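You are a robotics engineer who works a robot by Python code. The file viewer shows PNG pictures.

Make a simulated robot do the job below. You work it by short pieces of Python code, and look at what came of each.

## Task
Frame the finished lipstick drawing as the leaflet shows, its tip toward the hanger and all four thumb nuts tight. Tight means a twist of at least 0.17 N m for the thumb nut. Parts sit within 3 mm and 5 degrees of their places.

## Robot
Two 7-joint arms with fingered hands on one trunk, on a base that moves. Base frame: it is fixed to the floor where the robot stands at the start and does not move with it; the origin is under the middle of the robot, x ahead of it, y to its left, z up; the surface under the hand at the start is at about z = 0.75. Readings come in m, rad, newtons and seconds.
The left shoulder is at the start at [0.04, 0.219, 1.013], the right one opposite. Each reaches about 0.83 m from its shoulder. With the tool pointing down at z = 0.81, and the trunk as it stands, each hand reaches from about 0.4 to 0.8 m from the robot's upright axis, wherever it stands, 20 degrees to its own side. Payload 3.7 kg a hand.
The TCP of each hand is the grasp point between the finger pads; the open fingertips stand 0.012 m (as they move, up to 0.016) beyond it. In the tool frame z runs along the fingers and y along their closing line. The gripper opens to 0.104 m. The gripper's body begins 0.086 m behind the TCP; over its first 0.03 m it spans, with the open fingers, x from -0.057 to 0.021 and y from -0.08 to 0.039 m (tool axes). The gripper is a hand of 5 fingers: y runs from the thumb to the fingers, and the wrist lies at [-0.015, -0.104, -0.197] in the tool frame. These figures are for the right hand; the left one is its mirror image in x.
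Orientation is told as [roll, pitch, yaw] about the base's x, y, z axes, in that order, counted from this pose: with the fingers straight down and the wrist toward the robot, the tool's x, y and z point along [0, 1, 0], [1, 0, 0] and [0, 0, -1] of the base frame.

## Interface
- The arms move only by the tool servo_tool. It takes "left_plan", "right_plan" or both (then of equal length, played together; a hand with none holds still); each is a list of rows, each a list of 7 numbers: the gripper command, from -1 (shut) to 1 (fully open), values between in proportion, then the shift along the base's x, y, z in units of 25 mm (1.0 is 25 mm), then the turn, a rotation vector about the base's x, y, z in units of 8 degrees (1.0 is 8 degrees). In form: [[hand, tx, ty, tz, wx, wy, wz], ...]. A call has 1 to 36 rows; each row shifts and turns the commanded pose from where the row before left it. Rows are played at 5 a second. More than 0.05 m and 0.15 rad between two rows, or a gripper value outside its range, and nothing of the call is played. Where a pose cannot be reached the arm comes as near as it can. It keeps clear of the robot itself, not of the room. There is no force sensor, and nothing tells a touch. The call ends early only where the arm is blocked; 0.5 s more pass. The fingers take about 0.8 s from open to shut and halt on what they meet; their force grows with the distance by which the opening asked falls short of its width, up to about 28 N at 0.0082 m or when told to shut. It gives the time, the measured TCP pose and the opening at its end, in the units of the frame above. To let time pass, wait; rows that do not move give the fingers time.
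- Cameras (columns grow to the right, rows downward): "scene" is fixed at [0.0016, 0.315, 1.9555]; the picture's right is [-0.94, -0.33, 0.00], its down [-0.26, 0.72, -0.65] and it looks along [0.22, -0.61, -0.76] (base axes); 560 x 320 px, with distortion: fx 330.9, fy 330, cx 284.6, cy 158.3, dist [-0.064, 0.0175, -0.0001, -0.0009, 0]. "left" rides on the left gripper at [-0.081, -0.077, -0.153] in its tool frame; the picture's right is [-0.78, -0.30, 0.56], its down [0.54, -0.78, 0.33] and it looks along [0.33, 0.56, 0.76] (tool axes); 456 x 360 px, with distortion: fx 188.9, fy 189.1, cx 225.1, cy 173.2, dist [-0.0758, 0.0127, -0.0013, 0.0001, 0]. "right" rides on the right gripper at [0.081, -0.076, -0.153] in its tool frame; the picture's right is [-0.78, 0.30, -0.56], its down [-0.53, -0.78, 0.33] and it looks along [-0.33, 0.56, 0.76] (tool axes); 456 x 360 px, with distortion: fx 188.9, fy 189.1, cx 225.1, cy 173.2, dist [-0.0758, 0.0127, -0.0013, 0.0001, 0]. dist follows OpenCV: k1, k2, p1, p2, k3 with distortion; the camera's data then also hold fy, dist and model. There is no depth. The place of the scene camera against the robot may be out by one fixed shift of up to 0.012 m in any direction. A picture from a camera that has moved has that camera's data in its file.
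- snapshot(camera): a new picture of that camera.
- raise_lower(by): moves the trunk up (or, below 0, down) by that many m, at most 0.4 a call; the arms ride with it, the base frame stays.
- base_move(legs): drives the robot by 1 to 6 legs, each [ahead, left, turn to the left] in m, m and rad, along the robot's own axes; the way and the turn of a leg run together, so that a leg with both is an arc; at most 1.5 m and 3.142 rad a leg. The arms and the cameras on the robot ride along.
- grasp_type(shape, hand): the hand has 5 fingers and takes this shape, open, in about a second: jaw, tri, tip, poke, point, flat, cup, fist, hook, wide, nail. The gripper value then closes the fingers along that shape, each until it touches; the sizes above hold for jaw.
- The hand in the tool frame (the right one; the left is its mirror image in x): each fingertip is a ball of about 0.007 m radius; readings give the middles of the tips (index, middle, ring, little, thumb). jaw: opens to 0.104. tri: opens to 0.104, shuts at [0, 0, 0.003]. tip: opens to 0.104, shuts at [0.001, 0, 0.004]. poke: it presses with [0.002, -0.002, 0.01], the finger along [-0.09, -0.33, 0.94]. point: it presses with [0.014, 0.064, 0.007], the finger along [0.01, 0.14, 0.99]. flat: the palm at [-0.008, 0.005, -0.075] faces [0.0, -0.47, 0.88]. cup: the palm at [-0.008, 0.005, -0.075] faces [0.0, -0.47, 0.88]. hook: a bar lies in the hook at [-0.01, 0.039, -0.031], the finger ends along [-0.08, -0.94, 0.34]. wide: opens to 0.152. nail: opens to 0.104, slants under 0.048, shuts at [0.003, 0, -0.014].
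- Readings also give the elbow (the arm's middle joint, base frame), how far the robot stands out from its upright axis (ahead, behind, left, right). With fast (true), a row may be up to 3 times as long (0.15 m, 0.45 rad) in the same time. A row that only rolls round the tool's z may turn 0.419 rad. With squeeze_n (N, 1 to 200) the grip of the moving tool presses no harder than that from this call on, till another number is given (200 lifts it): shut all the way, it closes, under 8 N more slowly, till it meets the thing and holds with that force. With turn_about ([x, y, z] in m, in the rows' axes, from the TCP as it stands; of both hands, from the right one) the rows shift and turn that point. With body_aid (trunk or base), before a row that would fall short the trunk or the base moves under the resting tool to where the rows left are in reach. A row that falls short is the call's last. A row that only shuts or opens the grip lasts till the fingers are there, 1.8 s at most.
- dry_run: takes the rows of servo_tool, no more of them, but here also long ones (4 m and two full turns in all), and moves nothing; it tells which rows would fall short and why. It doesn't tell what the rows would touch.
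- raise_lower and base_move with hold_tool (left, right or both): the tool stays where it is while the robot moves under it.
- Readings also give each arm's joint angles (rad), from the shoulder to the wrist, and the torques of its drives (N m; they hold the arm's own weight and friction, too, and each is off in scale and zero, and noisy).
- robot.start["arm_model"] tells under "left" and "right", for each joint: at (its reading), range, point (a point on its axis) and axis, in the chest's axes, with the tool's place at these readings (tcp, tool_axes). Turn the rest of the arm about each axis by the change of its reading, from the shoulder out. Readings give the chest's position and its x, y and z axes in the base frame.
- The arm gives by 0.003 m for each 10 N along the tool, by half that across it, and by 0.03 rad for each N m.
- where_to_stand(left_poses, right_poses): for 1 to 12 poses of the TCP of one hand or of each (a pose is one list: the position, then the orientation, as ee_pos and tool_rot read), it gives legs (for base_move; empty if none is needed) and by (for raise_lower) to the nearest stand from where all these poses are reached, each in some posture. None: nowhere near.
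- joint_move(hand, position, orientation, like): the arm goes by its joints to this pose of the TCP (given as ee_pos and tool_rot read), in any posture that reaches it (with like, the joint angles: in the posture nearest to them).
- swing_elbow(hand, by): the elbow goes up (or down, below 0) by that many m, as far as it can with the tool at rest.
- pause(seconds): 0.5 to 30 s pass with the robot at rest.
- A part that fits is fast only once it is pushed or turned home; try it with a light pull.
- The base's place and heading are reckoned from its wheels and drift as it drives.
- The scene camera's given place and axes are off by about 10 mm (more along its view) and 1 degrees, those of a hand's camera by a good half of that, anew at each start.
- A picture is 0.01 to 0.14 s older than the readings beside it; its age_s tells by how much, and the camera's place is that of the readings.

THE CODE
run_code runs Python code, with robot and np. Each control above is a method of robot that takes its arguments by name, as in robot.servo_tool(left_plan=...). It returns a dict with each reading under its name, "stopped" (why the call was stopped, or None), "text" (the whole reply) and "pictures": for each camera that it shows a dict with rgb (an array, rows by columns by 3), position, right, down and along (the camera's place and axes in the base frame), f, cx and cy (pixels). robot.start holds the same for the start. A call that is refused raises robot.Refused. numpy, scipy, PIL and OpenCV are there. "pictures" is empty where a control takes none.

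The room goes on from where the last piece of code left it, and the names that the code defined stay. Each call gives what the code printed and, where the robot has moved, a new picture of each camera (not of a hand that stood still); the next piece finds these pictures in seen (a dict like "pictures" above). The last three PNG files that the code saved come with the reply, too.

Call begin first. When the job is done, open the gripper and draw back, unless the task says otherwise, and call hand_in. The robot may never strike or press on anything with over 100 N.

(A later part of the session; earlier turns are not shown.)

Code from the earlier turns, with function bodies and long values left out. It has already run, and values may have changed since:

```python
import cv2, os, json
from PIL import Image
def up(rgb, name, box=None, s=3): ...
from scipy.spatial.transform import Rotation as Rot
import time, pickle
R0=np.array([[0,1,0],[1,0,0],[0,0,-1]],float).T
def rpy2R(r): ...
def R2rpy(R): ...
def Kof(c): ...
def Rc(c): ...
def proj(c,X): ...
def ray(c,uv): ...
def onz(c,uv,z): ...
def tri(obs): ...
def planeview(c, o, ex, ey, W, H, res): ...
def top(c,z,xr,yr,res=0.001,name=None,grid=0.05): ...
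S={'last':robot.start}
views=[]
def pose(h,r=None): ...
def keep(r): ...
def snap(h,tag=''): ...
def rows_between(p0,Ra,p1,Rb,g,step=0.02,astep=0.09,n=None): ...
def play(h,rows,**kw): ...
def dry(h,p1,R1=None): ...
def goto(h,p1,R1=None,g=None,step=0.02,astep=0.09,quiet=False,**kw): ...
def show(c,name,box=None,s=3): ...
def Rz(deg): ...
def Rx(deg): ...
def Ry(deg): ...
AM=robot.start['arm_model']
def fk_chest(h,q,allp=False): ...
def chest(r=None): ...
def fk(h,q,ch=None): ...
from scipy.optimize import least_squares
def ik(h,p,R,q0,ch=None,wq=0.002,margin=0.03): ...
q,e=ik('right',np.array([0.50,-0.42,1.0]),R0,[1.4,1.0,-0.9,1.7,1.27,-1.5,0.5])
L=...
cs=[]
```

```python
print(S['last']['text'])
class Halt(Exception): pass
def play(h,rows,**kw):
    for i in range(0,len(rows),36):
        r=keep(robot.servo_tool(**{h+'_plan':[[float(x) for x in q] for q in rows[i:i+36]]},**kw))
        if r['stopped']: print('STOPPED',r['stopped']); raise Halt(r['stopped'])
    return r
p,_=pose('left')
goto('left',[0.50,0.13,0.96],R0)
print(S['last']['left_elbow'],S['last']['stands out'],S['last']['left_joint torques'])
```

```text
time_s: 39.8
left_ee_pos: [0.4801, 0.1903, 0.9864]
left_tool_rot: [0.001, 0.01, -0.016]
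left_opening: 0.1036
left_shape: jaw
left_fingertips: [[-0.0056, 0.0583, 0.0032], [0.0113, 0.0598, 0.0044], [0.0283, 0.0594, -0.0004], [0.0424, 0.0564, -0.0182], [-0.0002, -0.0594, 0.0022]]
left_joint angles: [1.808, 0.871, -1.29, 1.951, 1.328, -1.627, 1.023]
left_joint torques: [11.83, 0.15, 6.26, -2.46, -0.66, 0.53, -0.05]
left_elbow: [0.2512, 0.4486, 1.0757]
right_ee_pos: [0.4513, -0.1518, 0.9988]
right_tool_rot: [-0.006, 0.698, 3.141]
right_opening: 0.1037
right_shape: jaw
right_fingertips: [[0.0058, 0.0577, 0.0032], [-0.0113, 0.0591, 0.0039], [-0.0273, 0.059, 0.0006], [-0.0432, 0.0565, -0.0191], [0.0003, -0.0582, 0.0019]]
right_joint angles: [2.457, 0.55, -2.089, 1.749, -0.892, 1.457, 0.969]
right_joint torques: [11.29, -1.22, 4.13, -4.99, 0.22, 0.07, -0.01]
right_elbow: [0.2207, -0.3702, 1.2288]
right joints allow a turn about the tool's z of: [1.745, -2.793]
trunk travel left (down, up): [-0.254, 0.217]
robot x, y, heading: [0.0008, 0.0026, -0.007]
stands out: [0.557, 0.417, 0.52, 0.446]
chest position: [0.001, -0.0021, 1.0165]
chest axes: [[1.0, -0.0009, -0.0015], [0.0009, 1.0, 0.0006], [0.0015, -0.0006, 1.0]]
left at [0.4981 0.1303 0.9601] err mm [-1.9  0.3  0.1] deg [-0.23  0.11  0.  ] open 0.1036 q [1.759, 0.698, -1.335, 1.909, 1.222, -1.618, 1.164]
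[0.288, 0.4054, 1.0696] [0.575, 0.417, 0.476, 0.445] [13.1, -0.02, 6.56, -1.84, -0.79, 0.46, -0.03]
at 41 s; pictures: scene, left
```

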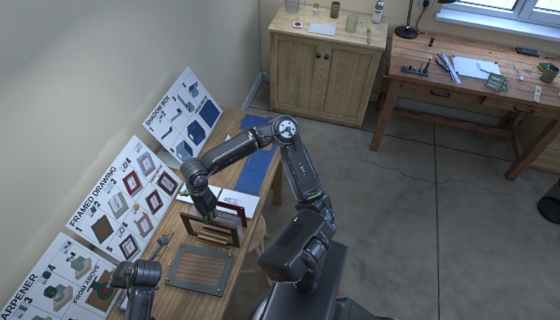

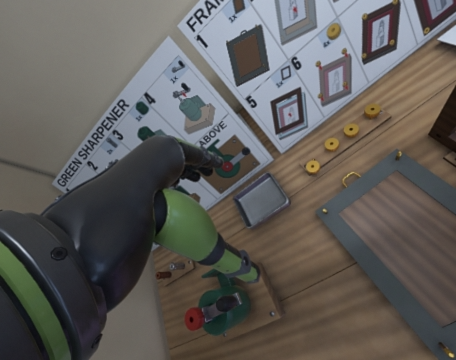

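```python
snap('left')
hv=[v for v in views if v['cam']!='scene']
print([(v['id'],v['cam'][0]) for v in hv])
# hand masks
ML=np.full((360,456),255,np.uint8); cv2.fillPoly(ML,[np.array([(0,200),(40,200),(50,188),(115,155),(155,130),(180,130),(228,155),(228,172),(200,192),(228,235),(255,248),(266,275),(250,288),(195,272),(155,245),(135,295),(110,320),(105,360),(0,360)])],0)
MR=np.full((360,456),255,np.uint8); cv2.fillPoly(MR,[np.array([(456,190),(410,190),(395,178),(340,148),(300,124),(275,126),(228,148),(228,164),(255,183),(262,190),(232,225),(205,240),(194,268),(208,278),(265,260),(302,238),(320,280),(346,300),(355,335),(380,360),(456,360)])],0)
MASK={'left':ML,'right':MR}
sift=cv2.SIFT_create(contrastThreshold=0.02)
def feats(v):
    g=cv2.cvtColor(v['rgb'],cv2.COLOR_RGB2GRAY); g=cv2.resize(g,None,fx=2,fy=2,interpolation=cv2.INTER_CUBIC)
    m=cv2.resize(cv2.erode(MASK[v['cam']],np.ones((5,5))),None,fx=2,fy=2,interpolation=cv2.INTER_NEAREST)
    k,d=sift.detectAndCompute(g,m)
    uv=(np.array([p.pt for p in k])-0.25+0.5)/2-0.5
    d=np.sqrt(d/d.sum(1,keepdims=True))
    return uv,d.astype(np.float32)
F={v['id']:feats(v) for v in hv}
print({k:len(f[0]) for k,f in F.items()})
def tri2(a,ua,b,ub):
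    da=ray(a,ua);db=ray(b,ub);w=a['position']-b['position']
    B=(da*db).sum(1);D=da@w;E=db@w;den=1-B*B+1e-12
    s=(B*E-D)/den;t=(E-B*D)/den
    Xa=a['position']+da*s[:,None];Xb=b['position']+db*t[:,None]
    return (Xa+Xb)/2,np.linalg.norm(Xa-Xb,axis=1),s,t
bf=cv2.BFMatcher()
pairs=[]
for i,a in enumerate(hv):
    for b in hv[i+1:]:
        if np.linalg.norm(a['position']-b['position'])<0.03: continue
        m=[x for x,y in bf.knnMatch(F[a['id']][1],F[b['id']][1],k=2) if x.distance<0.75*y.distance]
        if len(m)<4: continue
        ia=np.array([x.queryIdx for x in m]);ib=np.array([x.trainIdx for x in m])
        X,d,s,t=tri2(a,F[a['id']][0][ia],b,F[b['id']][0][ib])
        ok=(d<0.015)&(s>0.1)&(t>0.1)&(X[:,2]>0.7)&(X[:,2]<1.0)&(X[:,0]>0.25)&(X[:,0]<0.95)
        for p,q in zip(ia[ok],ib[ok]): pairs.append(((a['id'],p),(b['id'],q)))
print(len(pairs))
```

```text
[(0, 'l'), (1, 'r'), (3, 'l'), (4, 'l'), (5, 'l'), (6, 'l'), (7, 'l'), (8, 'l'), (9, 'l'), (10, 'l'), (11, 'l'), (12, 'r'), (13, 'r'), (14, 'r'), (15, 'r'), (16, 'l'), (17, 'r'), (18, 'r'), (19, 'r'), (20, 'r'), (21, 'r'), (22, 'l')]
{0: 1437, 1: 1197, 3: 1576, 4: 1440, 5: 1479, 6: 1860, 7: 1703, 8: 1537, 9: 1322, 10: 1675, 11: 1459, 12: 1078, 13: 1137, 14: 952, 15: 1039, 16: 1370, 17: 1176, 18: 1099, 19: 1310, 20: 721, 21: 1318, 22: 1465}
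23653
at 41 s; pictures: none, as the robot has not moved
```

```python
from scipy.sparse import lil_matrix
import scipy.sparse as sp
par={}
def find(x):
    while par.setdefault(x,x)!=x:
        par[x]=par[par[x]]; x=par[x]
    return x
for a,b in pairs: par[find(a)]=find(b)
tr={}
for x in list(par): tr.setdefault(find(x),[]).append(x)
tracks=[t for t in tr.values() if len(t)>=3 and len(set(v for v,_ in t))==len(t)]
print(len(tracks))
bad={16,17,18}
OBS=[]
for t in tracks:
    o=[(v,F[v][0][i]) for v,i in t if v not in bad]
    if len(o)>=3: OBS.append(o)
def tri_o(o,cams):
    return tri([(cams[v],uv) for v,uv in o])
def corr(c,m,e=np.zeros(6)):
    # mount correction in camera frame m=(t,w); per view error e in the base frame
    Rb=Rc(c).T
    U,_,Vt=np.linalg.svd(Rb);Rb=U@Vt
    Rn=Rot.from_rotvec(e[3:]).as_matrix()@Rb@Rot.from_rotvec(m[3:6]).as_matrix()
    d=dict(c); d['position']=c['position']+Rb@m[:3]+e[:3]; d['right'],d['down'],d['along']=Rn.T
    if len(m)>6:
        d['f']=c['f']*(1+m[6]); d['fy']=c['fy']*(1+m[6]); d['cx']=c['cx']+m[7]*100; d['cy']=c['cy']+m[8]*100
    return d
def BA(OBS,sp_=0.0007,sr=0.002,M0=None,iters=12,intr=1e-6,huber=0.6,sig=0.4):
    ids=sorted(set(v for o in OBS for v,_ in o)); vi={v:i for i,v in enumerate(ids)}
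    M=M0.copy() if M0 is not None else np.zeros((2,9)); E=np.zeros((len(ids),6))
    ci={v:(0 if views[v]['cam']=='left' else 1) for v in ids}
    cams={v:corr(views[v],M[ci[v]]) for v in ids}
    X=np.array([tri_o(o,cams)[0] for o in OBS])
    pv={v:([],[]) for v in ids}
    for k,o in enumerate(OBS):
        for v,uv in o: pv[v][0].append(k); pv[v][1].append(uv)
    pv={v:(np.array(a),np.array(b)) for v,(a,b) in pv.items()}
    nc=18+6*len(ids); N=nc+3*len(X)
    for it in range(iters):
        Rr=[];Cc=[];Vv=[];res=[];r0=0;raw={}
        for v in ids:
            k,uv=pv[v];m=M[ci[v]];e=E[vi[v]];c=corr(views[v],m,e);p0=proj(c,X[k]);r=p0-uv;raw[v]=r
            n=np.linalg.norm(r,axis=1);w=1/np.sqrt(1+(n/(huber if it>3 else 3))**2)/sig
            rows=r0+np.arange(2*len(k)).reshape(-1,2)
            def add(col,J):
                Rr.append(rows.ravel());Cc.append(np.broadcast_to(np.reshape(col,(-1,1)),rows.shape).ravel());Vv.append((J*w[:,None]).ravel())
            h=1e-6
            for j in range(9): add(9*ci[v]+j,(proj(corr(views[v],m+h*np.eye(9)[j],e),X[k])-p0)/h)
            for j in range(6): add(18+6*vi[v]+j,(proj(corr(views[v],m,e+h*np.eye(6)[j]),X[k])-p0)/h)
            for j in range(3): add(nc+3*k+j,(proj(c,X[k]+h*np.eye(3)[j])-p0)/h)
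            res.append((r*w[:,None]).ravel());r0+=2*len(k)
        J=sp.csr_matrix((np.concatenate(Vv),(np.concatenate(Rr),np.concatenate(Cc))),shape=(r0,N));res=np.concatenate(res)
        pw=np.r_[np.tile([1/0.006]*3+[1/0.012]*3+[1/intr]*3,2),np.tile([1/sp_]*3+[1/sr]*3,len(ids)),np.zeros(3*len(X))]
        x=np.r_[M.ravel(),E.ravel(),np.zeros(3*len(X))]
        H=(J.T@J+sp.diags(pw**2+1e-1)).tocsc();g=J.T@res+pw**2*x
        lu=sp.linalg.splu(H);d=-lu.solve(g)
        M+=d[:18].reshape(2,9);E+=d[18:nc].reshape(-1,6);X+=d[nc:].reshape(-1,3)
    cov=np.array([lu.solve(np.eye(1,N,j)[0])[j] for j in range(18)])
    allr=np.concatenate([np.linalg.norm(r,axis=1) for r in raw.values()])
    print('median px',np.median(allr),len(allr)); print('M',M*1000); print('sd',np.sqrt(cov).reshape(2,9)*1000)
    return M,{v:E[vi[v]] for v in ids},X,raw,pv
import scipy.sparse.linalg
t0=time.time()
M,E,X,raw,pv=BA(OBS)
for v in E: print(v,views[v]['cam'][0],np.round(E[v]*1000,2),len(raw[v]))
print(time.time()-t0)
```

```text
1842
median px 0.17509654680251524 7332
M [[-1.062   1.0716  0.598  10.0865 -2.315   2.6797  0.     -0.     -0.    ]
 [-1.9301  4.58   -4.6681 -6.5798 -1.8278  3.052   0.     -0.     -0.    ]]
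sd [[0.8369 0.5696 0.8633 1.4128 1.1033 1.3831 0.001  0.001  0.001 ]
 [0.6304 0.4206 1.0054 1.1428 1.0079 1.5137 0.001  0.001  0.001 ]]
0 l [-0.97  0.38 -0.56  0.05  0.1   0.34] 532
1 r [-0.29 -0.56 -0.05 -0.95 -0.33 -0.31] 338
3 l [ 0.22 -0.02 -0.38 -0.62  0.14  0.09] 557
4 l [-0.46  1.04  0.09 -0.23  0.51  0.63] 467
5 l [-0.17 -0.5   0.41  0.81 -1.24 -2.09] 426
6 l [-0.08 -0.06  0.   -1.8  -0.21  1.31] 429
7 l [ 0.31  0.81  0.1  -0.98  0.38  0.62] 509
8 l [-0.47 -0.93 -0.11 -0.45  0.24 -0.7 ] 385
9 l [ 0.38 -0.79  0.07  0.45 -0.14  0.25] 224
10 l [-0.18 -0.77  0.37  0.01  0.33 -0.03] 494
11 l [ 0.03  0.66  0.3   1.13  0.03 -1.07] 543
12 r [ 0.21 -0.47  0.49  0.65 -0.26 -1.48] 426
13 r [ 0.69  0.87 -0.51  1.02  0.49 -1.29] 305
14 r [-0.13  0.66 -1.    0.42 -0.33  2.43] 276
15 r [-0.2  -0.54  0.57 -0.77  0.73  1.07] 399
19 r [ 0.77  0.4   0.2   0.57 -0.11 -0.33] 101
20 r [-0.74  0.57  0.72  0.37  2.69 -0.13] 132
21 r [ 0.28 -0.14 -0.54 -1.22 -1.11 -1.06] 265
22 l [ 0.81 -0.59 -0.16  0.57  0.21 -0.45] 524
7.8842384815216064
at 41 s; pictures: none, as the robot has not moved
```

```python
NOM={'left':np.array([-0.081,-0.077,-0.153]),'right':np.array([0.081,-0.076,-0.153])}
A=[];B=[]
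for v in E:
    c=views[v]; A.append(c['tp']+c['tR']@NOM[c['cam']]-c['position']); B.append(E[v][:3])
A=np.array(A);B=np.array(B); print(A.mean(0),A.std(0),B.std(0),np.corrcoef((A-A.mean(0)).ravel(),B.ravel())[0,1])
C={v:corr(views[v],M[0 if views[v]['cam']=='left' else 1],E[v]) for v in E}
# table height
err=np.array([np.mean([np.linalg.norm(proj(C[v],x)[0]-uv) for v,uv in o]) for o,x in zip(OBS,X)]); nn=np.array([len(o) for o in OBS])
good=(err<0.4)&(nn>=4)
Xg=X[good]; sel=(Xg[:,2]<0.79)&(Xg[:,0]<0.64)
h,b=np.histogram(Xg[sel,2],bins=np.arange(0.74,0.79,0.001))
for hh,bb in zip(h,b): 
    if hh: print('%.3f'%bb,hh,end=' | ')
ims=[top(C[v],0.762,(0.27,0.63),(-0.14,0.1),0.0005) for v in (4,9,22)]
Image.fromarray(np.hstack(ims)).save('a.png')
ims=[top(C[v],0.765,(0.29,0.70),(-0.42,-0.22),0.0005) for v in (13,14,21)]
Image.fromarray(np.hstack(ims)).save('b.png')
```

```text
[0.0002 0.0004 0.0009] [0.0012 0.0011 0.001 ] [0.0005 0.0006 0.0004] 0.646333529556031
0.742 1 | 0.749 5 | 0.750 3 | 0.751 2 | 0.752 4 | 0.753 1 | 0.755 1 | 0.756 1 | 0.757 1 | 0.758 1 | 0.759 1 | 0.760 2 | 0.761 1 | 0.762 2 | 0.764 2 | 0.766 1 | 0.767 3 | 0.768 5 | 0.769 12 | 0.770 11 | 0.771 5 | 0.776 1 | 0.777 1 | 0.786 1 | 0.787 1 | 0.788 1 |
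at 41 s; pictures: a.png, b.png
```

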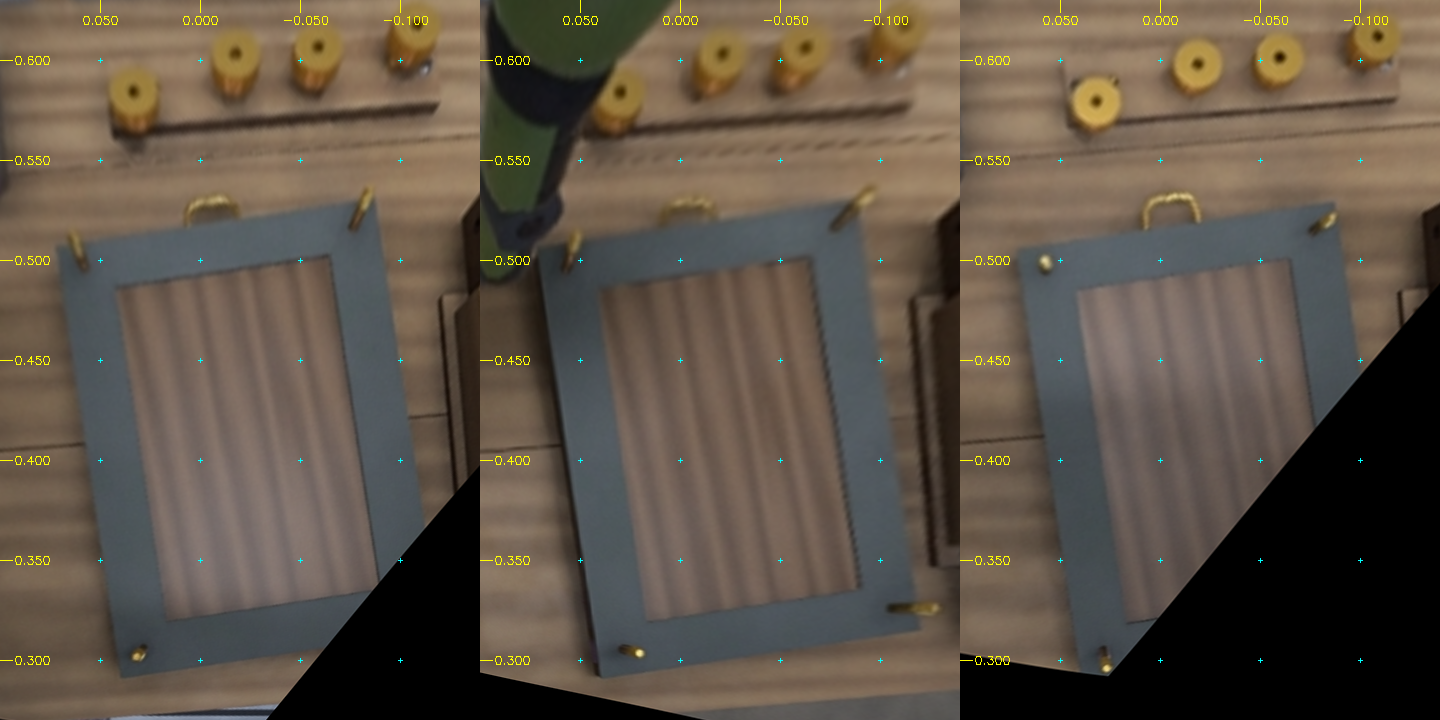

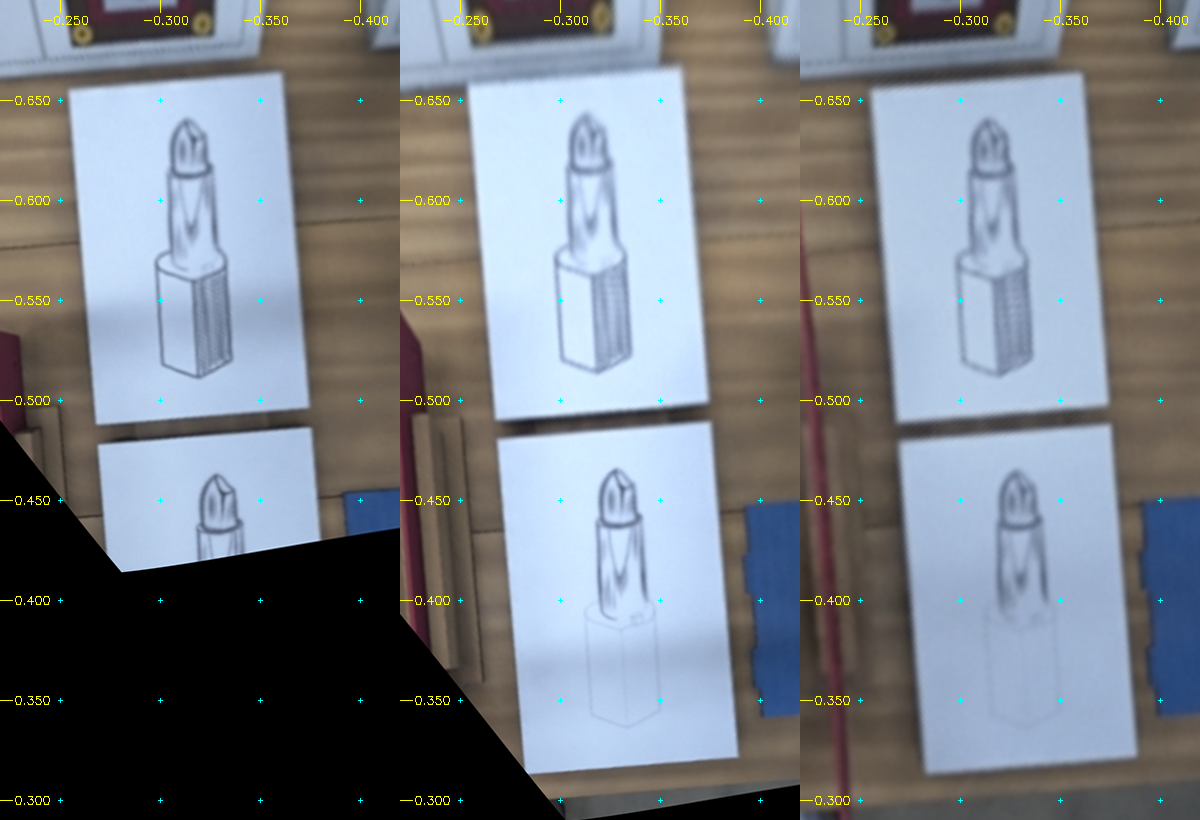

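```python
from scipy.ndimage import map_coordinates, gaussian_filter
def unmasked(c,uv,m=3):
    ok=(uv[:,0]>m)&(uv[:,0]<c['rgb'].shape[1]-1-m)&(uv[:,1]>m)&(uv[:,1]<c['rgb'].shape[0]-1-m)
    mk=c.get('mask',MASK.get(c['cam']))
    if mk is not None:
        i=np.clip(np.round(uv).astype(int),0,[c['rgb'].shape[1]-1,c['rgb'].shape[0]-1]); ok&=mk[i[:,1],i[:,0]]>0
    return ok
def samp(c,uv):
    if 'fl' not in c: c['fl']=c['rgb'].astype(float)
    return np.stack([map_coordinates(c['fl'][...,k],[uv[...,1],uv[...,0]],order=3,mode='nearest') for k in range(3)],-1)
def edge_meas(c,Pts,Tan,rng=3.0,thr=5,wt=None):
    uv=proj(c,Pts); t=proj(c,Pts+Tan*1e-4)-uv; t/=np.linalg.norm(t,axis=1)[:,None]+1e-12; n=np.c_[-t[:,1],t[:,0]]
    s=np.arange(-rng-1,rng+1.01,0.25)
    prof=sum(samp(c,uv[:,None]+n[:,None]*s[None,:,None]+k*t[:,None]) for k in (-1,0,1))/3
    d=prof[:,4:]-prof[:,:-4]; ss=s[2:-2]
    g=np.linalg.norm(d,axis=2) if wt is None else np.abs(d@np.array(wt))
    k=np.argmax(g[:,1:-1],1)+1; i=np.arange(len(k)); a,b,cc=g[i,k-1],g[i,k],g[i,k+1]
    off=ss[k]+0.25*np.clip(0.5*(a-cc)/(a-2*b+cc-1e-9),-1,1)
    ok=unmasked(c,uv)&(b>thr)&(b>=a)&(b>=cc)
    return uv+n*off[:,None],n,ok
def rect_pts(w,h,n=14,sides=(0,1,2,3),z=0,e=0.06):
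    # local: x long (h), y short (w); sides 0:+x 1:+y 2:-x 3:-y
    cs=np.array([[h/2,-w/2,z],[h/2,w/2,z],[-h/2,w/2,z],[-h/2,-w/2,z]]);P_=[];T=[]
    for s in sides:
        a,b=cs[s],cs[(s+1)%4]; u=np.linspace(e,1-e,n)[:,None]; P_.append(a+(b-a)*u); T.append(np.tile((b-a)/np.linalg.norm(b-a),(n,1)))
    return np.vstack(P_),np.vstack(T)
def fit_model(model,x0,cams,free,rngs=(4,2.5,1.5),thr=5,verbose=True,wt=None):
    x=np.array(x0,float);free=list(free)
    for rng in rngs:
        ms=[edge_meas(c,*model(x,c),rng=rng,thr=thr,wt=wt) for c in cams]
        def f(y):
            xx=x.copy();xx[free]=y
            return np.concatenate([((proj(c,model(xx,c)[0])-m[0])*m[1]).sum(1)[m[2]] for c,m in zip(cams,ms)])
        s=least_squares(f,x[free],loss='cauchy',f_scale=0.3 if rng<2 else 0.8,x_scale=0.001); x[free]=s.x
    if verbose: print('fit',np.round(x,4),'n',len(s.fun),'med px %.2f'%np.median(np.abs(s.fun)))
    return x
def flatrect(x,c=None,sides=(0,1,2,3)):
    P_,T=rect_pts(x[4],x[5],sides=sides); R=Rot.from_euler('z',x[3]).as_matrix()
    return P_@R.T+x[:3],T@R.T
card=fit_model(flatrect,[0.572,-0.312,0.769,0.079,0.105,0.166],[C[v] for v in (1,12,13,14,15,19,20,21)],range(6))
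card2=fit_model(flatrect,[0.400,-0.327,0.769,0.079,0.105,0.166],[C[v] for v in (1,12,13,14,15,19,20,21)],range(6))
LV=[C[v] for v in (0,3,4,5,6,7,8,9,10,11,22)]
rec=fit_model(flatrect,[0.411,-0.024,0.762,0.145,0.108,0.168],LV,range(6))
brd=fit_model(flatrect,[0.411,-0.024,0.762,0.145,0.16,0.218],LV,range(6))
def overlay(c,pts,name=None,box=None,s=3,col=(0,255,0),r=1):
    im=cv2.resize(c['rgb'],None,fx=s,fy=s,interpolation=cv2.INTER_CUBIC)
    for u in proj(c,pts): cv2.circle(im,tuple(np.round(((u+0.5)*s-0.5)*16).astype(int).tolist()),r*16,col,-1,cv2.LINE_AA,4)
    if box: im=im[box[1]*s:box[3]*s,box[0]*s:box[2]*s]
    if name: Image.fromarray(im).save(name)
    return im
overlay(C[9],np.vstack([flatrect(rec)[0],flatrect(brd)[0]]),'a.png',(200,0,456,280),5);
```

```text
fit [ 0.5748 -0.314   0.7692  0.0819  0.1054  0.1655] n 448 med px 0.08
fit [ 0.4008 -0.3284  0.769   0.0822  0.1054  0.1655] n 365 med px 0.08
fit [ 0.4101 -0.0232  0.7627  0.1518  0.1066  0.1668] n 411 med px 0.17
fit [ 0.4101 -0.0232  0.7649  0.1501  0.1597  0.2163] n 373 med px 0.15
at 41 s; pictures: a.png
```

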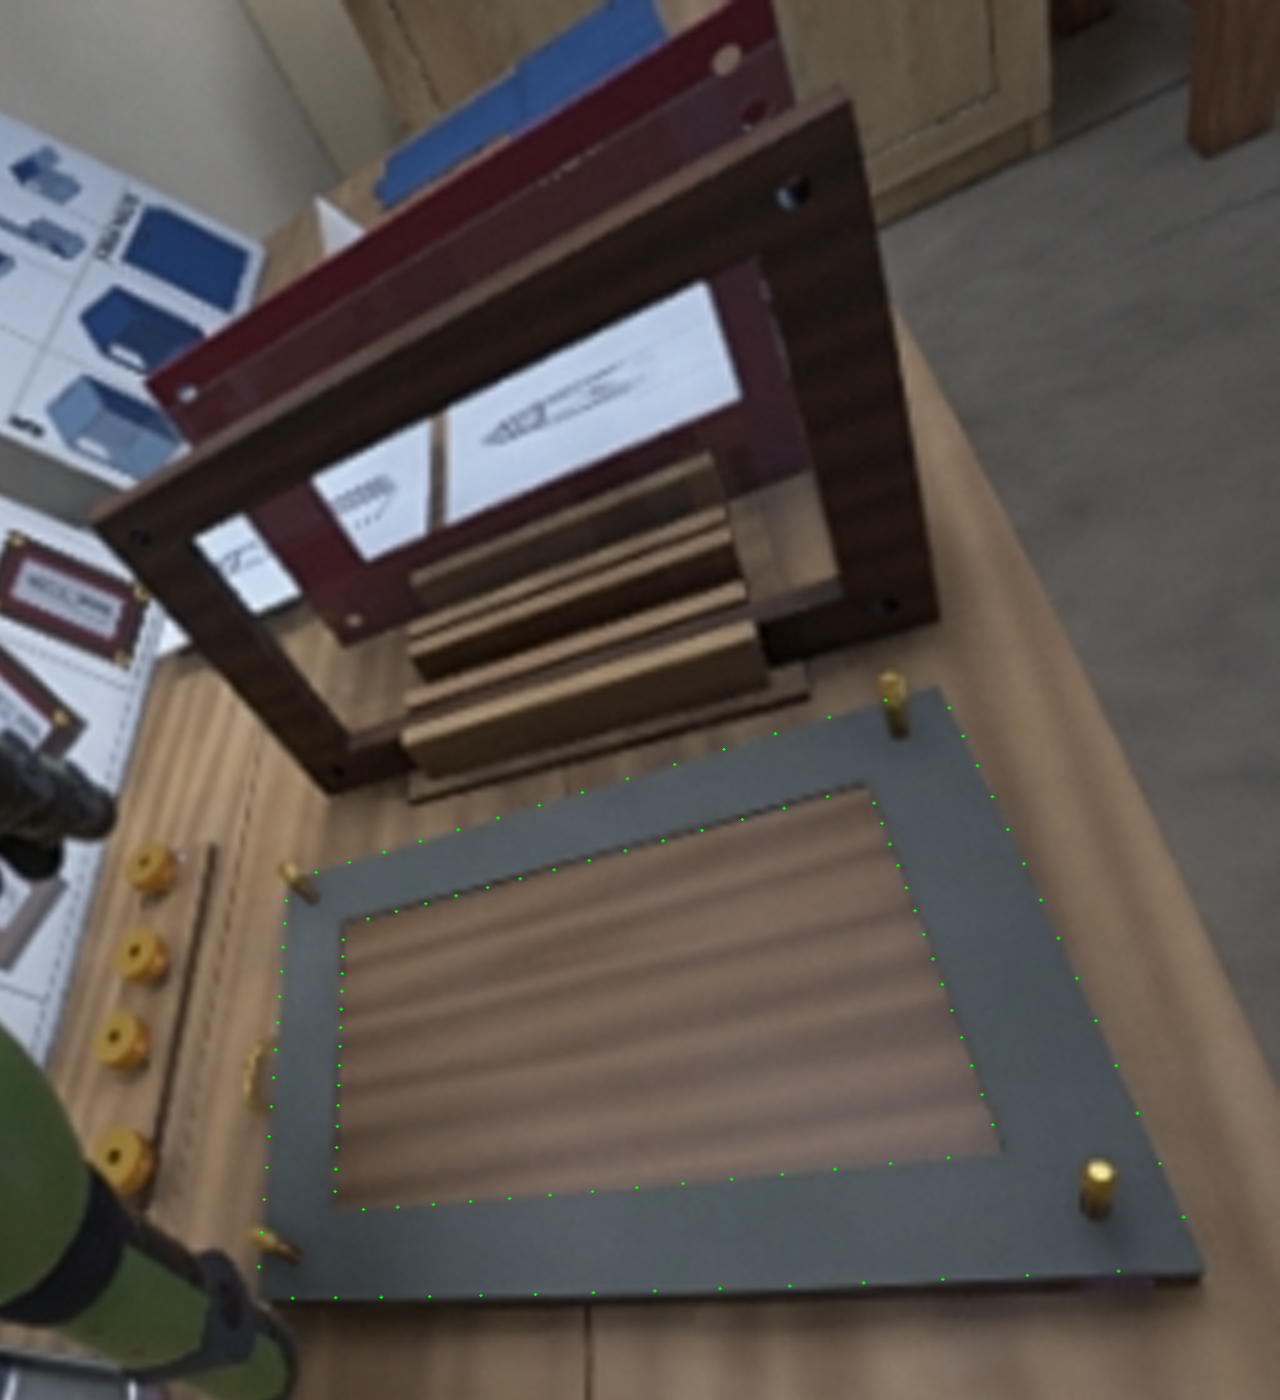

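```python
def crop(c,X,half=14,s=10,marks=None):
    u=proj(c,X)[0]; 
    Mx=np.array([[1/s,0,u[0]-half],[0,1/s,u[1]-half]])
    im=cv2.warpAffine(c['rgb'],Mx,(2*half*s,2*half*s),flags=cv2.INTER_CUBIC|cv2.WARP_INVERSE_MAP)
    if marks is not None:
        for q in proj(c,marks): cv2.circle(im,tuple(np.round((q-u+half)*s).astype(int).tolist()),1,(255,0,255),-1)
    cv2.putText(im,str(c['id']),(3,14),0,0.5,(255,255,255),1)
    return im
def circ(p,r,n=16,R=np.eye(3)):
    a=np.linspace(0,2*np.pi,n,endpoint=False); return np.array(p)+np.c_[r*np.cos(a),r*np.sin(a),0*a]@R.T
Rb=Rot.from_euler('z',0.151).as_matrix(); cb=np.array([0.4101,-0.0232,0.764])
def studs(hx=0.096,hy=0.068): return np.array([cb+Rb@[a*hx,b*hy,0] for a,b in ((1,1),(1,-1),(-1,1),(-1,-1))])
def studmarks(p,h=0.021): return np.vstack([circ(p,0.0025,10),circ(p+[0,0,h],0.0025,10)])
rows=[]
for k,vs in ((0,(4,5,7,9,10)),(1,(4,5,6,7,9)),(2,(4,9,22,0,8)),(3,(9,1,8,20,21))):
    p=studs()[k]; rows.append(np.hstack([crop(C[v],p+[0,0,0.01],marks=studmarks(p)) for v in vs]))
Image.fromarray(np.vstack(rows)).save('a.png')
# plates: rectify on vertical planes
def vplane(c,y0,yaw=0.082,res=0.0005):
    ex=np.array([np.cos(yaw),np.sin(yaw),0]); o=np.array([0.43,y0,0.94])+ex*0.14
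    return planeview(c,o,-ex,[0,0,-1],560,400,res)
Image.fromarray(np.vstack([np.hstack([vplane(C[v],y) for v in vs]) for y,vs in ((-0.135,(9,7)),(-0.185,(9,7)),(-0.232,(14,15)))])).save('b.png')
```

```text
at 41 s; pictures: a.png, b.png
```

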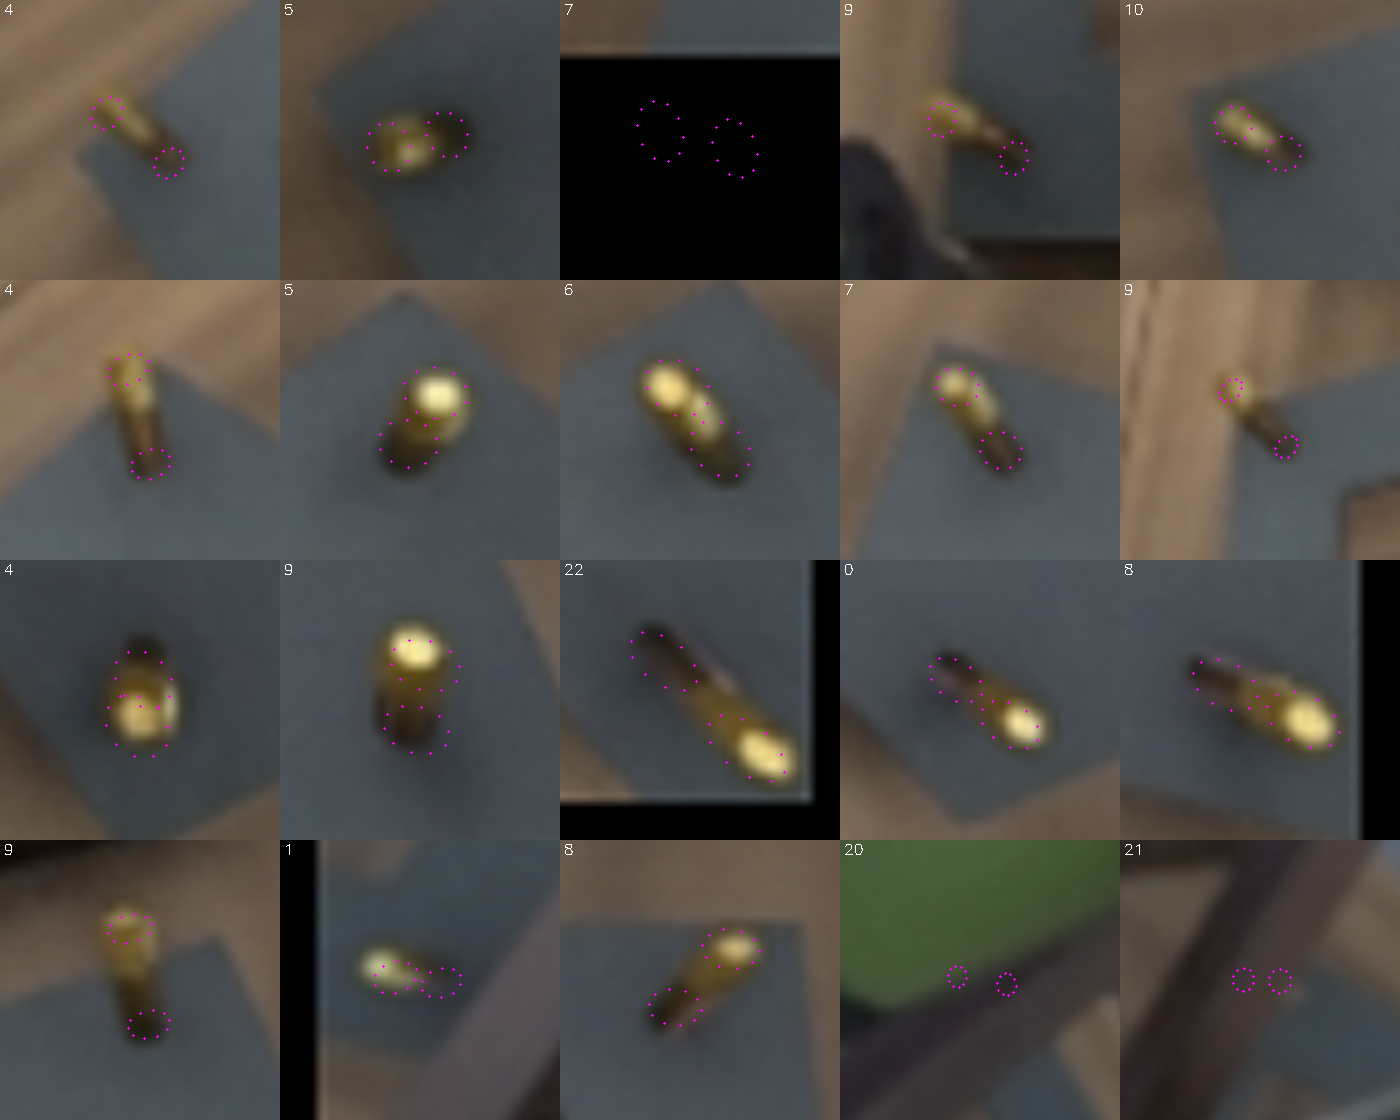

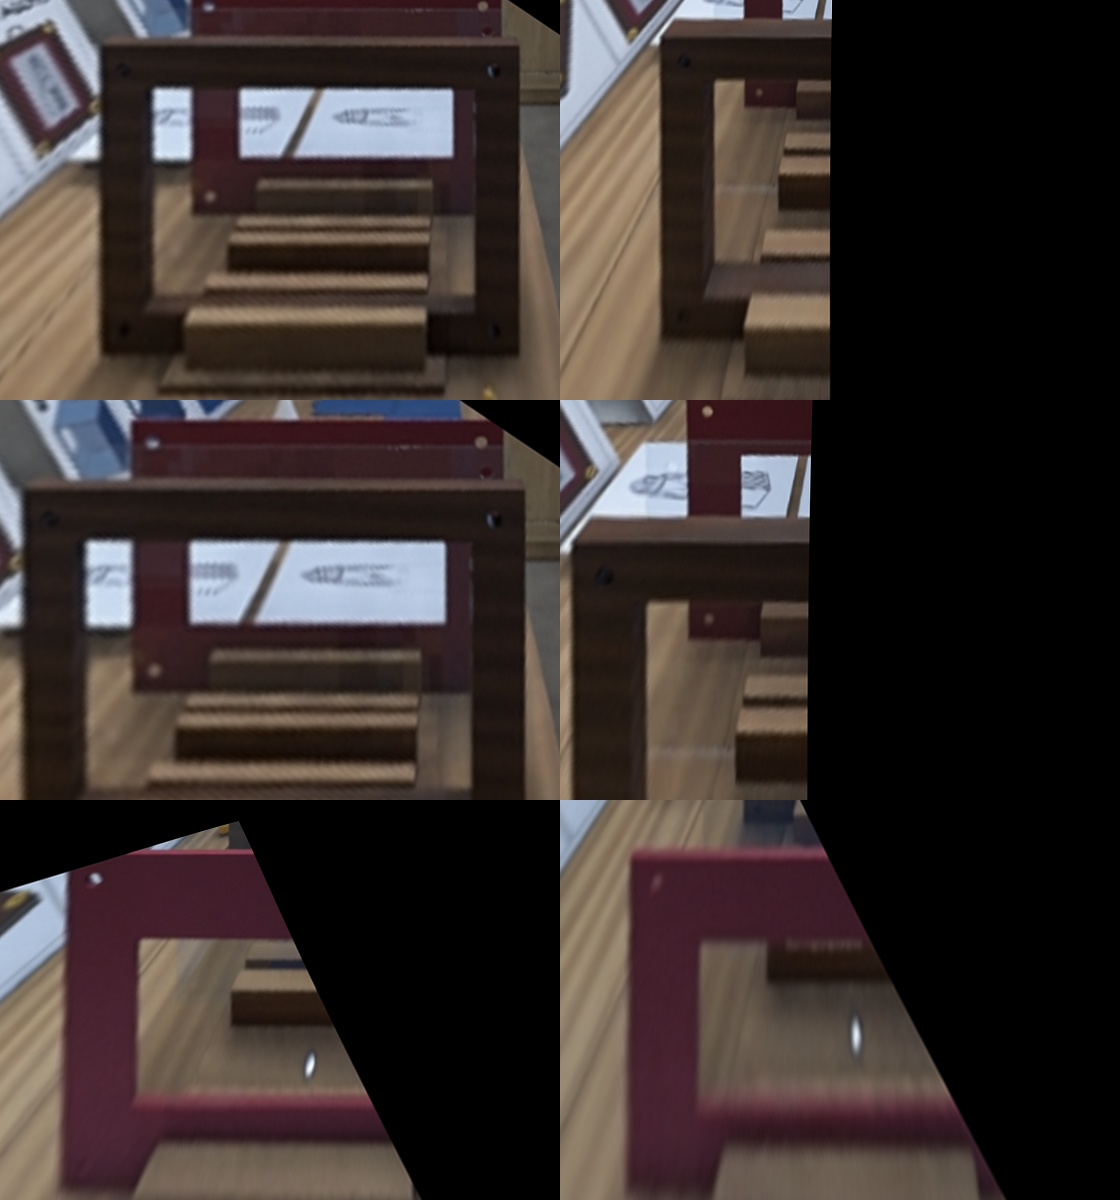

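```python
def plate_model(Rref,outer=(0,1,2,3),inner=(0,1,2,3),n=16):
    # x: pos(3), rotvec(3) (base frame, applied to Rref), w,h,t, wi,hi
    def model(x,c):
        R=Rot.from_rotvec(x[3:6]).as_matrix()@Rref; cl=R.T@(c['position']-x[:3]); P_=[];T=[]
        for (w,h,sides,sg) in ((x[6],x[7],outer,1),(x[9],x[10],inner,-1)):
            for s in sides:
                nrm=np.array([[1,0,0],[0,1,0],[-1,0,0],[0,-1,0]][s]); d=[h/2,w/2][s%2]
                wall_vis=sg*(cl@nrm-d)>0
                z=np.sign(cl[2])*x[8]/2*(-1 if wall_vis else 1)
                p,t=rect_pts(w,h,n,(s,),z); P_.append(p);T.append(t)
        return np.vstack(P_)@R.T+x[:3],np.vstack(T)@R.T
    return model
Rrack=Rz(4.7)@Rx(90)   # local x ahead, local y up, local z to the right
mm=plate_model(Rrack,outer=(0,1,2),inner=(0,1,2))
mat=fit_model(mm,[0.423,-0.229,0.834,0,0,0,0.16,0.216,0.002,0.08,0.14],[C[v] for v in (12,13,14,15,9,7,8,20,1,21)],[0,1,2,3,4,5,7,9,10],rngs=(5,3,2,1.5))
fm=plate_model(Rrack)
frm=fit_model(fm,[0.417,-0.134,0.834,0,0,0,0.16,0.216,0.009,0.11,0.166],[C[v] for v in (9,7,8,4,6,19,1,21)],[0,1,2,3,4,5,6,7,8,9,10],rngs=(5,3,2,1.5))
a=overlay(C[9],np.vstack([mm(mat,C[9])[0],fm(frm,C[9])[0]]),None,(200,0,456,180),4)
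b=overlay(C[21],np.vstack([mm(mat,C[21])[0],fm(frm,C[21])[0]]),None,(100,50,356,230),4)
Image.fromarray(np.vstack([a,b])).save('a.png')
overlay(C[14],mm(mat,C[14])[0],'b.png',(0,0,200,260),4);
```

```text
fit [ 0.4193 -0.2345  0.8338 -0.0117  0.0001 -0.0004  0.16    0.2282  0.002   0.0814  0.1367] n 527 med px 0.24
fit [ 0.4147 -0.1364  0.8317  0.0321  0.0056 -0.0054  0.1704  0.2086  0.0025  0.1073  0.1602] n 472 med px 0.48
at 41 s; pictures: a.png, b.png
```

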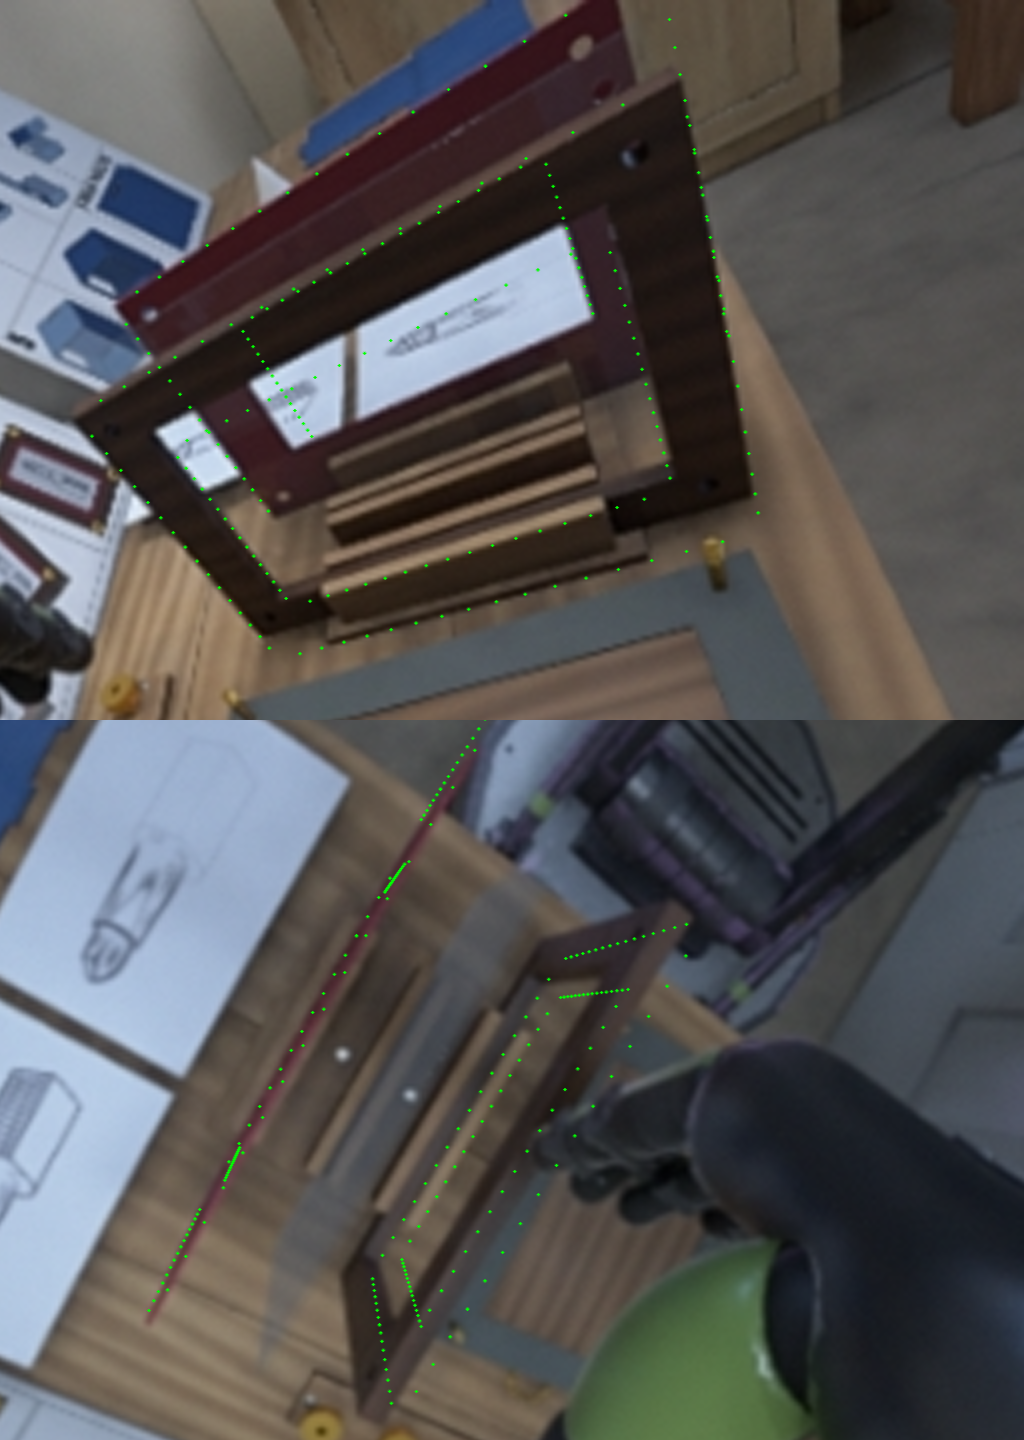

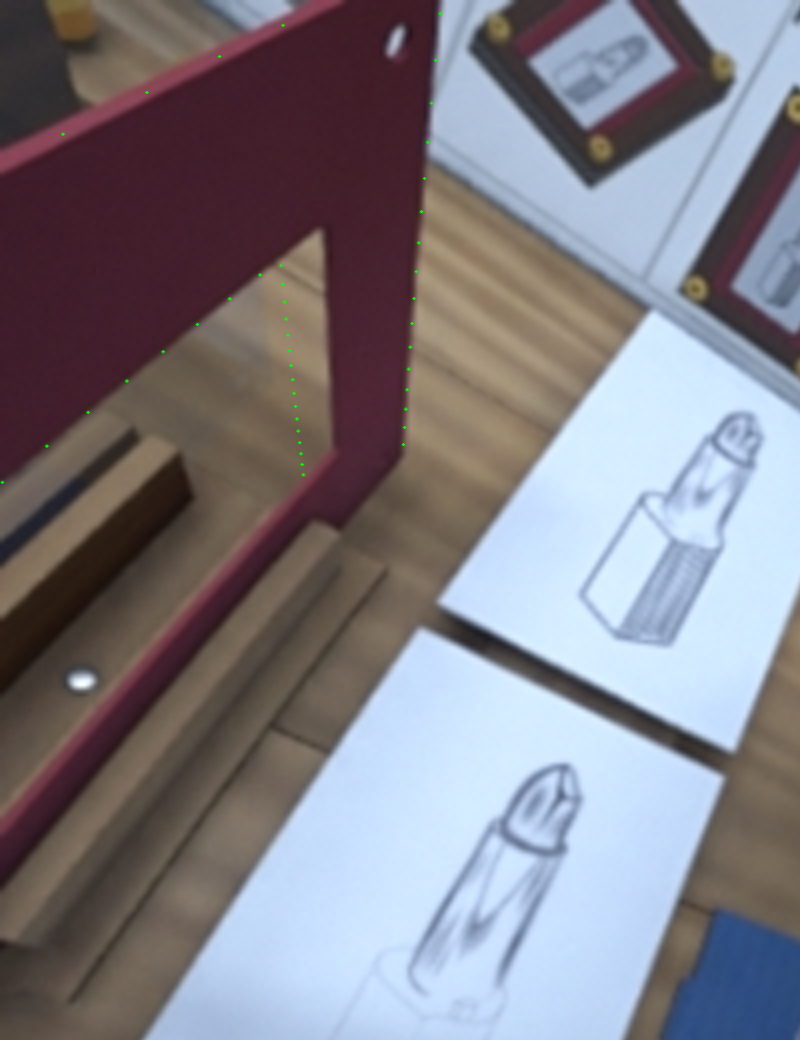

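```python
MC={'left':M[0].copy(),'right':M[1].copy()}
# map with descriptors
tr2=[[ (v,i) for v,i in t if v not in bad] for t in tracks]; tr2=[t for t in tr2 if len(t)>=3]
assert len(tr2)==len(X)
def movable(x):
    return (x[0]<0.665 and -0.39<x[1]<-0.245 and x[2]>0.76) or (0.28<x[0]<0.55 and -0.25<x[1]<0.08) or (0.55<x[0]<0.63 and -0.13<x[1]<0.06 and x[2]>0.758)
MAPX=[];MAPD=[];MAPI=[]
for k,(t,x) in enumerate(zip(tr2,X)):
    if err[k]<0.45 and not movable(x) and 0.74<x[2]<1.05:
        pos=np.array([C[v]['position'] for v,_ in t]); d=pos-x; d/=np.linalg.norm(d,axis=1)[:,None]
        if (d@d.T).min()>np.cos(np.radians(12)): continue
        for v,i in t: MAPX.append(x);MAPD.append(F[v][1][i]);MAPI.append(k)
MAPX=np.array(MAPX);MAPD=np.array(MAPD);MAPI=np.array(MAPI); print(len(MAPX),len(set(MAPI)))
WB={'R':np.eye(3),'t':np.zeros(3)}   # map = R*base + t
def tomap(c):
    d=dict(c); d['position']=WB['R']@c['position']+WB['t']
    for k in ('right','down','along'): d[k]=WB['R']@c[k]
    return d
def loc(c,gate=6,sp_=0.0008,sr=0.002,verbose=True):
    c0=tomap(corr(c,MC[c['cam']]))
    uv,de=feats(c); pm=proj(c0,MAPX); vis=np.where(unmasked(c0,pm,-20))[0]
    out=[]
    if len(vis)>5:
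        Dd=np.sqrt(np.maximum(2-2*de@MAPD[vis].T,0)); dist=np.linalg.norm(uv[:,None]-pm[vis][None],axis=2)
        Dd[dist>gate]=9; j=Dd.argmin(1); ok=Dd[np.arange(len(uv)),j]<0.42
        out=np.where(ok)[0]
    if len(out)<8:
        if verbose: print('loc: few matches',len(out))
        c0['e']=None; C[c['id']]=c0; return c0
    Xm=MAPX[vis[j[out]]];um=uv[out]; e=np.zeros(6); w=np.ones(len(um))
    for it,hb in enumerate((gate,gate/2,2,1,0.6,0.5,0.5)):
        r=proj(corr(c0,np.zeros(6),e),Xm)-um; w=1/np.sqrt(1+(np.linalg.norm(r,axis=1)/hb)**2)**(1 if it<4 else 2)
        s=least_squares(lambda e:np.r_[((proj(corr(c0,np.zeros(6),e),Xm)-um)*w[:,None]).ravel()/0.4,e[:3]/sp_,e[3:]/sr],e,x_scale=0.001); e=s.x
    c1=corr(c0,np.zeros(6),e); r=np.linalg.norm(proj(c1,Xm)-um,axis=1); c1['e']=e
    if verbose: print('loc',c['id'],'inl',(r<0.8).sum(),'/',len(r),'med %.2f'%np.median(r),'e',np.round(e*1000,1))
    C[c['id']]=c1; return c1
# camera -> tool transform
MNT={}
for h in ('left','right'):
    vs=[v for v in E if views[v]['cam']==h]
    t=np.mean([views[v]['tR'].T@(corr(views[v],MC[h])['position']-views[v]['tp']) for v in vs],0)
    Rm=Rot.from_matrix([views[v]['tR'].T@Rc(corr(views[v],MC[h])).T for v in vs]).mean().as_matrix()
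    MNT[h]=(t,Rm); print(h,t,Rm.T)
def tcp_of(c):
    t,Rm=MNT[c['cam']]; R=Rc(c).T@Rm.T; return c['position']-R@t,R
def toolcam(c):
    d=dict(c); t,Rm=MNT[c['cam']]; d['position']=t; d['right'],d['down'],d['along']=Rm.T; return d
for v in (16,17,18,21): loc(views[v])
tips=lambda h: np.array(S['last'][h+'_fingertips'])
a=overlay(toolcam(views[22]),np.vstack([tips('left')]),None,(160,120,300,300),5,r=3)
b=overlay(toolcam(views[13]),np.vstack([tips('right')]),None,(160,120,300,300),5,r=3)
Image.fromarray(np.hstack([a,b])).save('a.png')
cp,cR=chest()
for dz in (0,0.12):
  for p,yaw in (([0.61,-0.311,0.77],-85.3),([0.61,-0.311,0.96],-85.3),([0.445,-0.018,0.96],-81.3),([0.445,-0.018,0.77],-81.3)):
    q,e=ik('right',np.array(p),Rz(yaw)@R0,[2.27,0.525,-2.18,1.417,-1.393,1.7,-0.8],(cp+[0,0,dz],cR)); print(dz,p,q,'%.4f'%e,fk('right',q,(cp+[0,0,dz],cR))[2][3])
```

```text
4995 1037
left [-0.0797 -0.0769 -0.1517] [[-0.7736 -0.2963  0.5601]
 [ 0.5403 -0.7704  0.3386]
 [ 0.3312  0.5646  0.756 ]]
right [ 0.0818 -0.0835 -0.1532] [[-0.7783  0.2948 -0.5544]
 [-0.5303 -0.7814  0.329 ]
 [-0.3362  0.55    0.7645]]
loc 16 inl 355 / 371 med 0.17 e [ 0.2 -0.1 -0.2  1.   0.3 -1.6]
loc 17 inl 218 / 254 med 0.28 e [ 0.7  0.1  0.3 -0.1 -1.7 -0.3]
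loc 18 inl 212 / 250 med 0.30 e [ 1.   0.3  0.4 -0.  -0.6 -0.9]
loc 21 inl 179 / 198 med 0.27 e [ 0.3 -0.2 -0.6 -1.  -1.1 -0.9]
0 [0.61, -0.311, 0.77] [ 1.8144  0.3524 -2.328   1.0402 -1.584   1.4517 -1.0181] 0.0000 [ 0.3366 -0.3162  1.0769]
0 [0.61, -0.311, 0.96] [ 2.0971  0.3249 -2.263   0.9181 -1.4938  1.7155 -1.2868] 0.0000 [ 0.3101 -0.307   1.1596]
0 [0.445, -0.018, 0.96] [ 2.2494 -0.0762 -2.0021  1.347  -1.1197  1.901  -0.5669] 0.0000 [ 0.29   -0.178   1.2083]
0 [0.445, -0.018, 0.77] [ 1.898  -0.1262 -2.1458  1.4432 -1.3327  1.651  -0.3261] 0.0000 [ 0.3391 -0.1638  1.1073]
0.12 [0.61, -0.311, 0.77] [ 1.5528  0.2711 -2.358   0.8449 -1.6267  1.2926 -0.9749] 0.0000 [ 0.3485 -0.2918  1.1174]
0.12 [0.61, -0.311, 0.96] [ 1.9373  0.3657 -2.3037  1.0544 -1.5471  1.5483 -1.0914] 0.0000 [ 0.3258 -0.3199  1.2328]
0.12 [0.445, -0.018, 0.96] [ 2.0433 -0.0983 -2.0873  1.4548 -1.2378  1.7283 -0.3946] 0.0000 [ 0.3237 -0.1719  1.2712]
0.12 [0.445, -0.018, 0.77] [ 1.616  -0.1868 -2.2516  1.2933 -1.5053  1.5447 -0.2786] 0.0000 [ 0.3486 -0.1462  1.1385]
at 41 s; pictures: a.png
```

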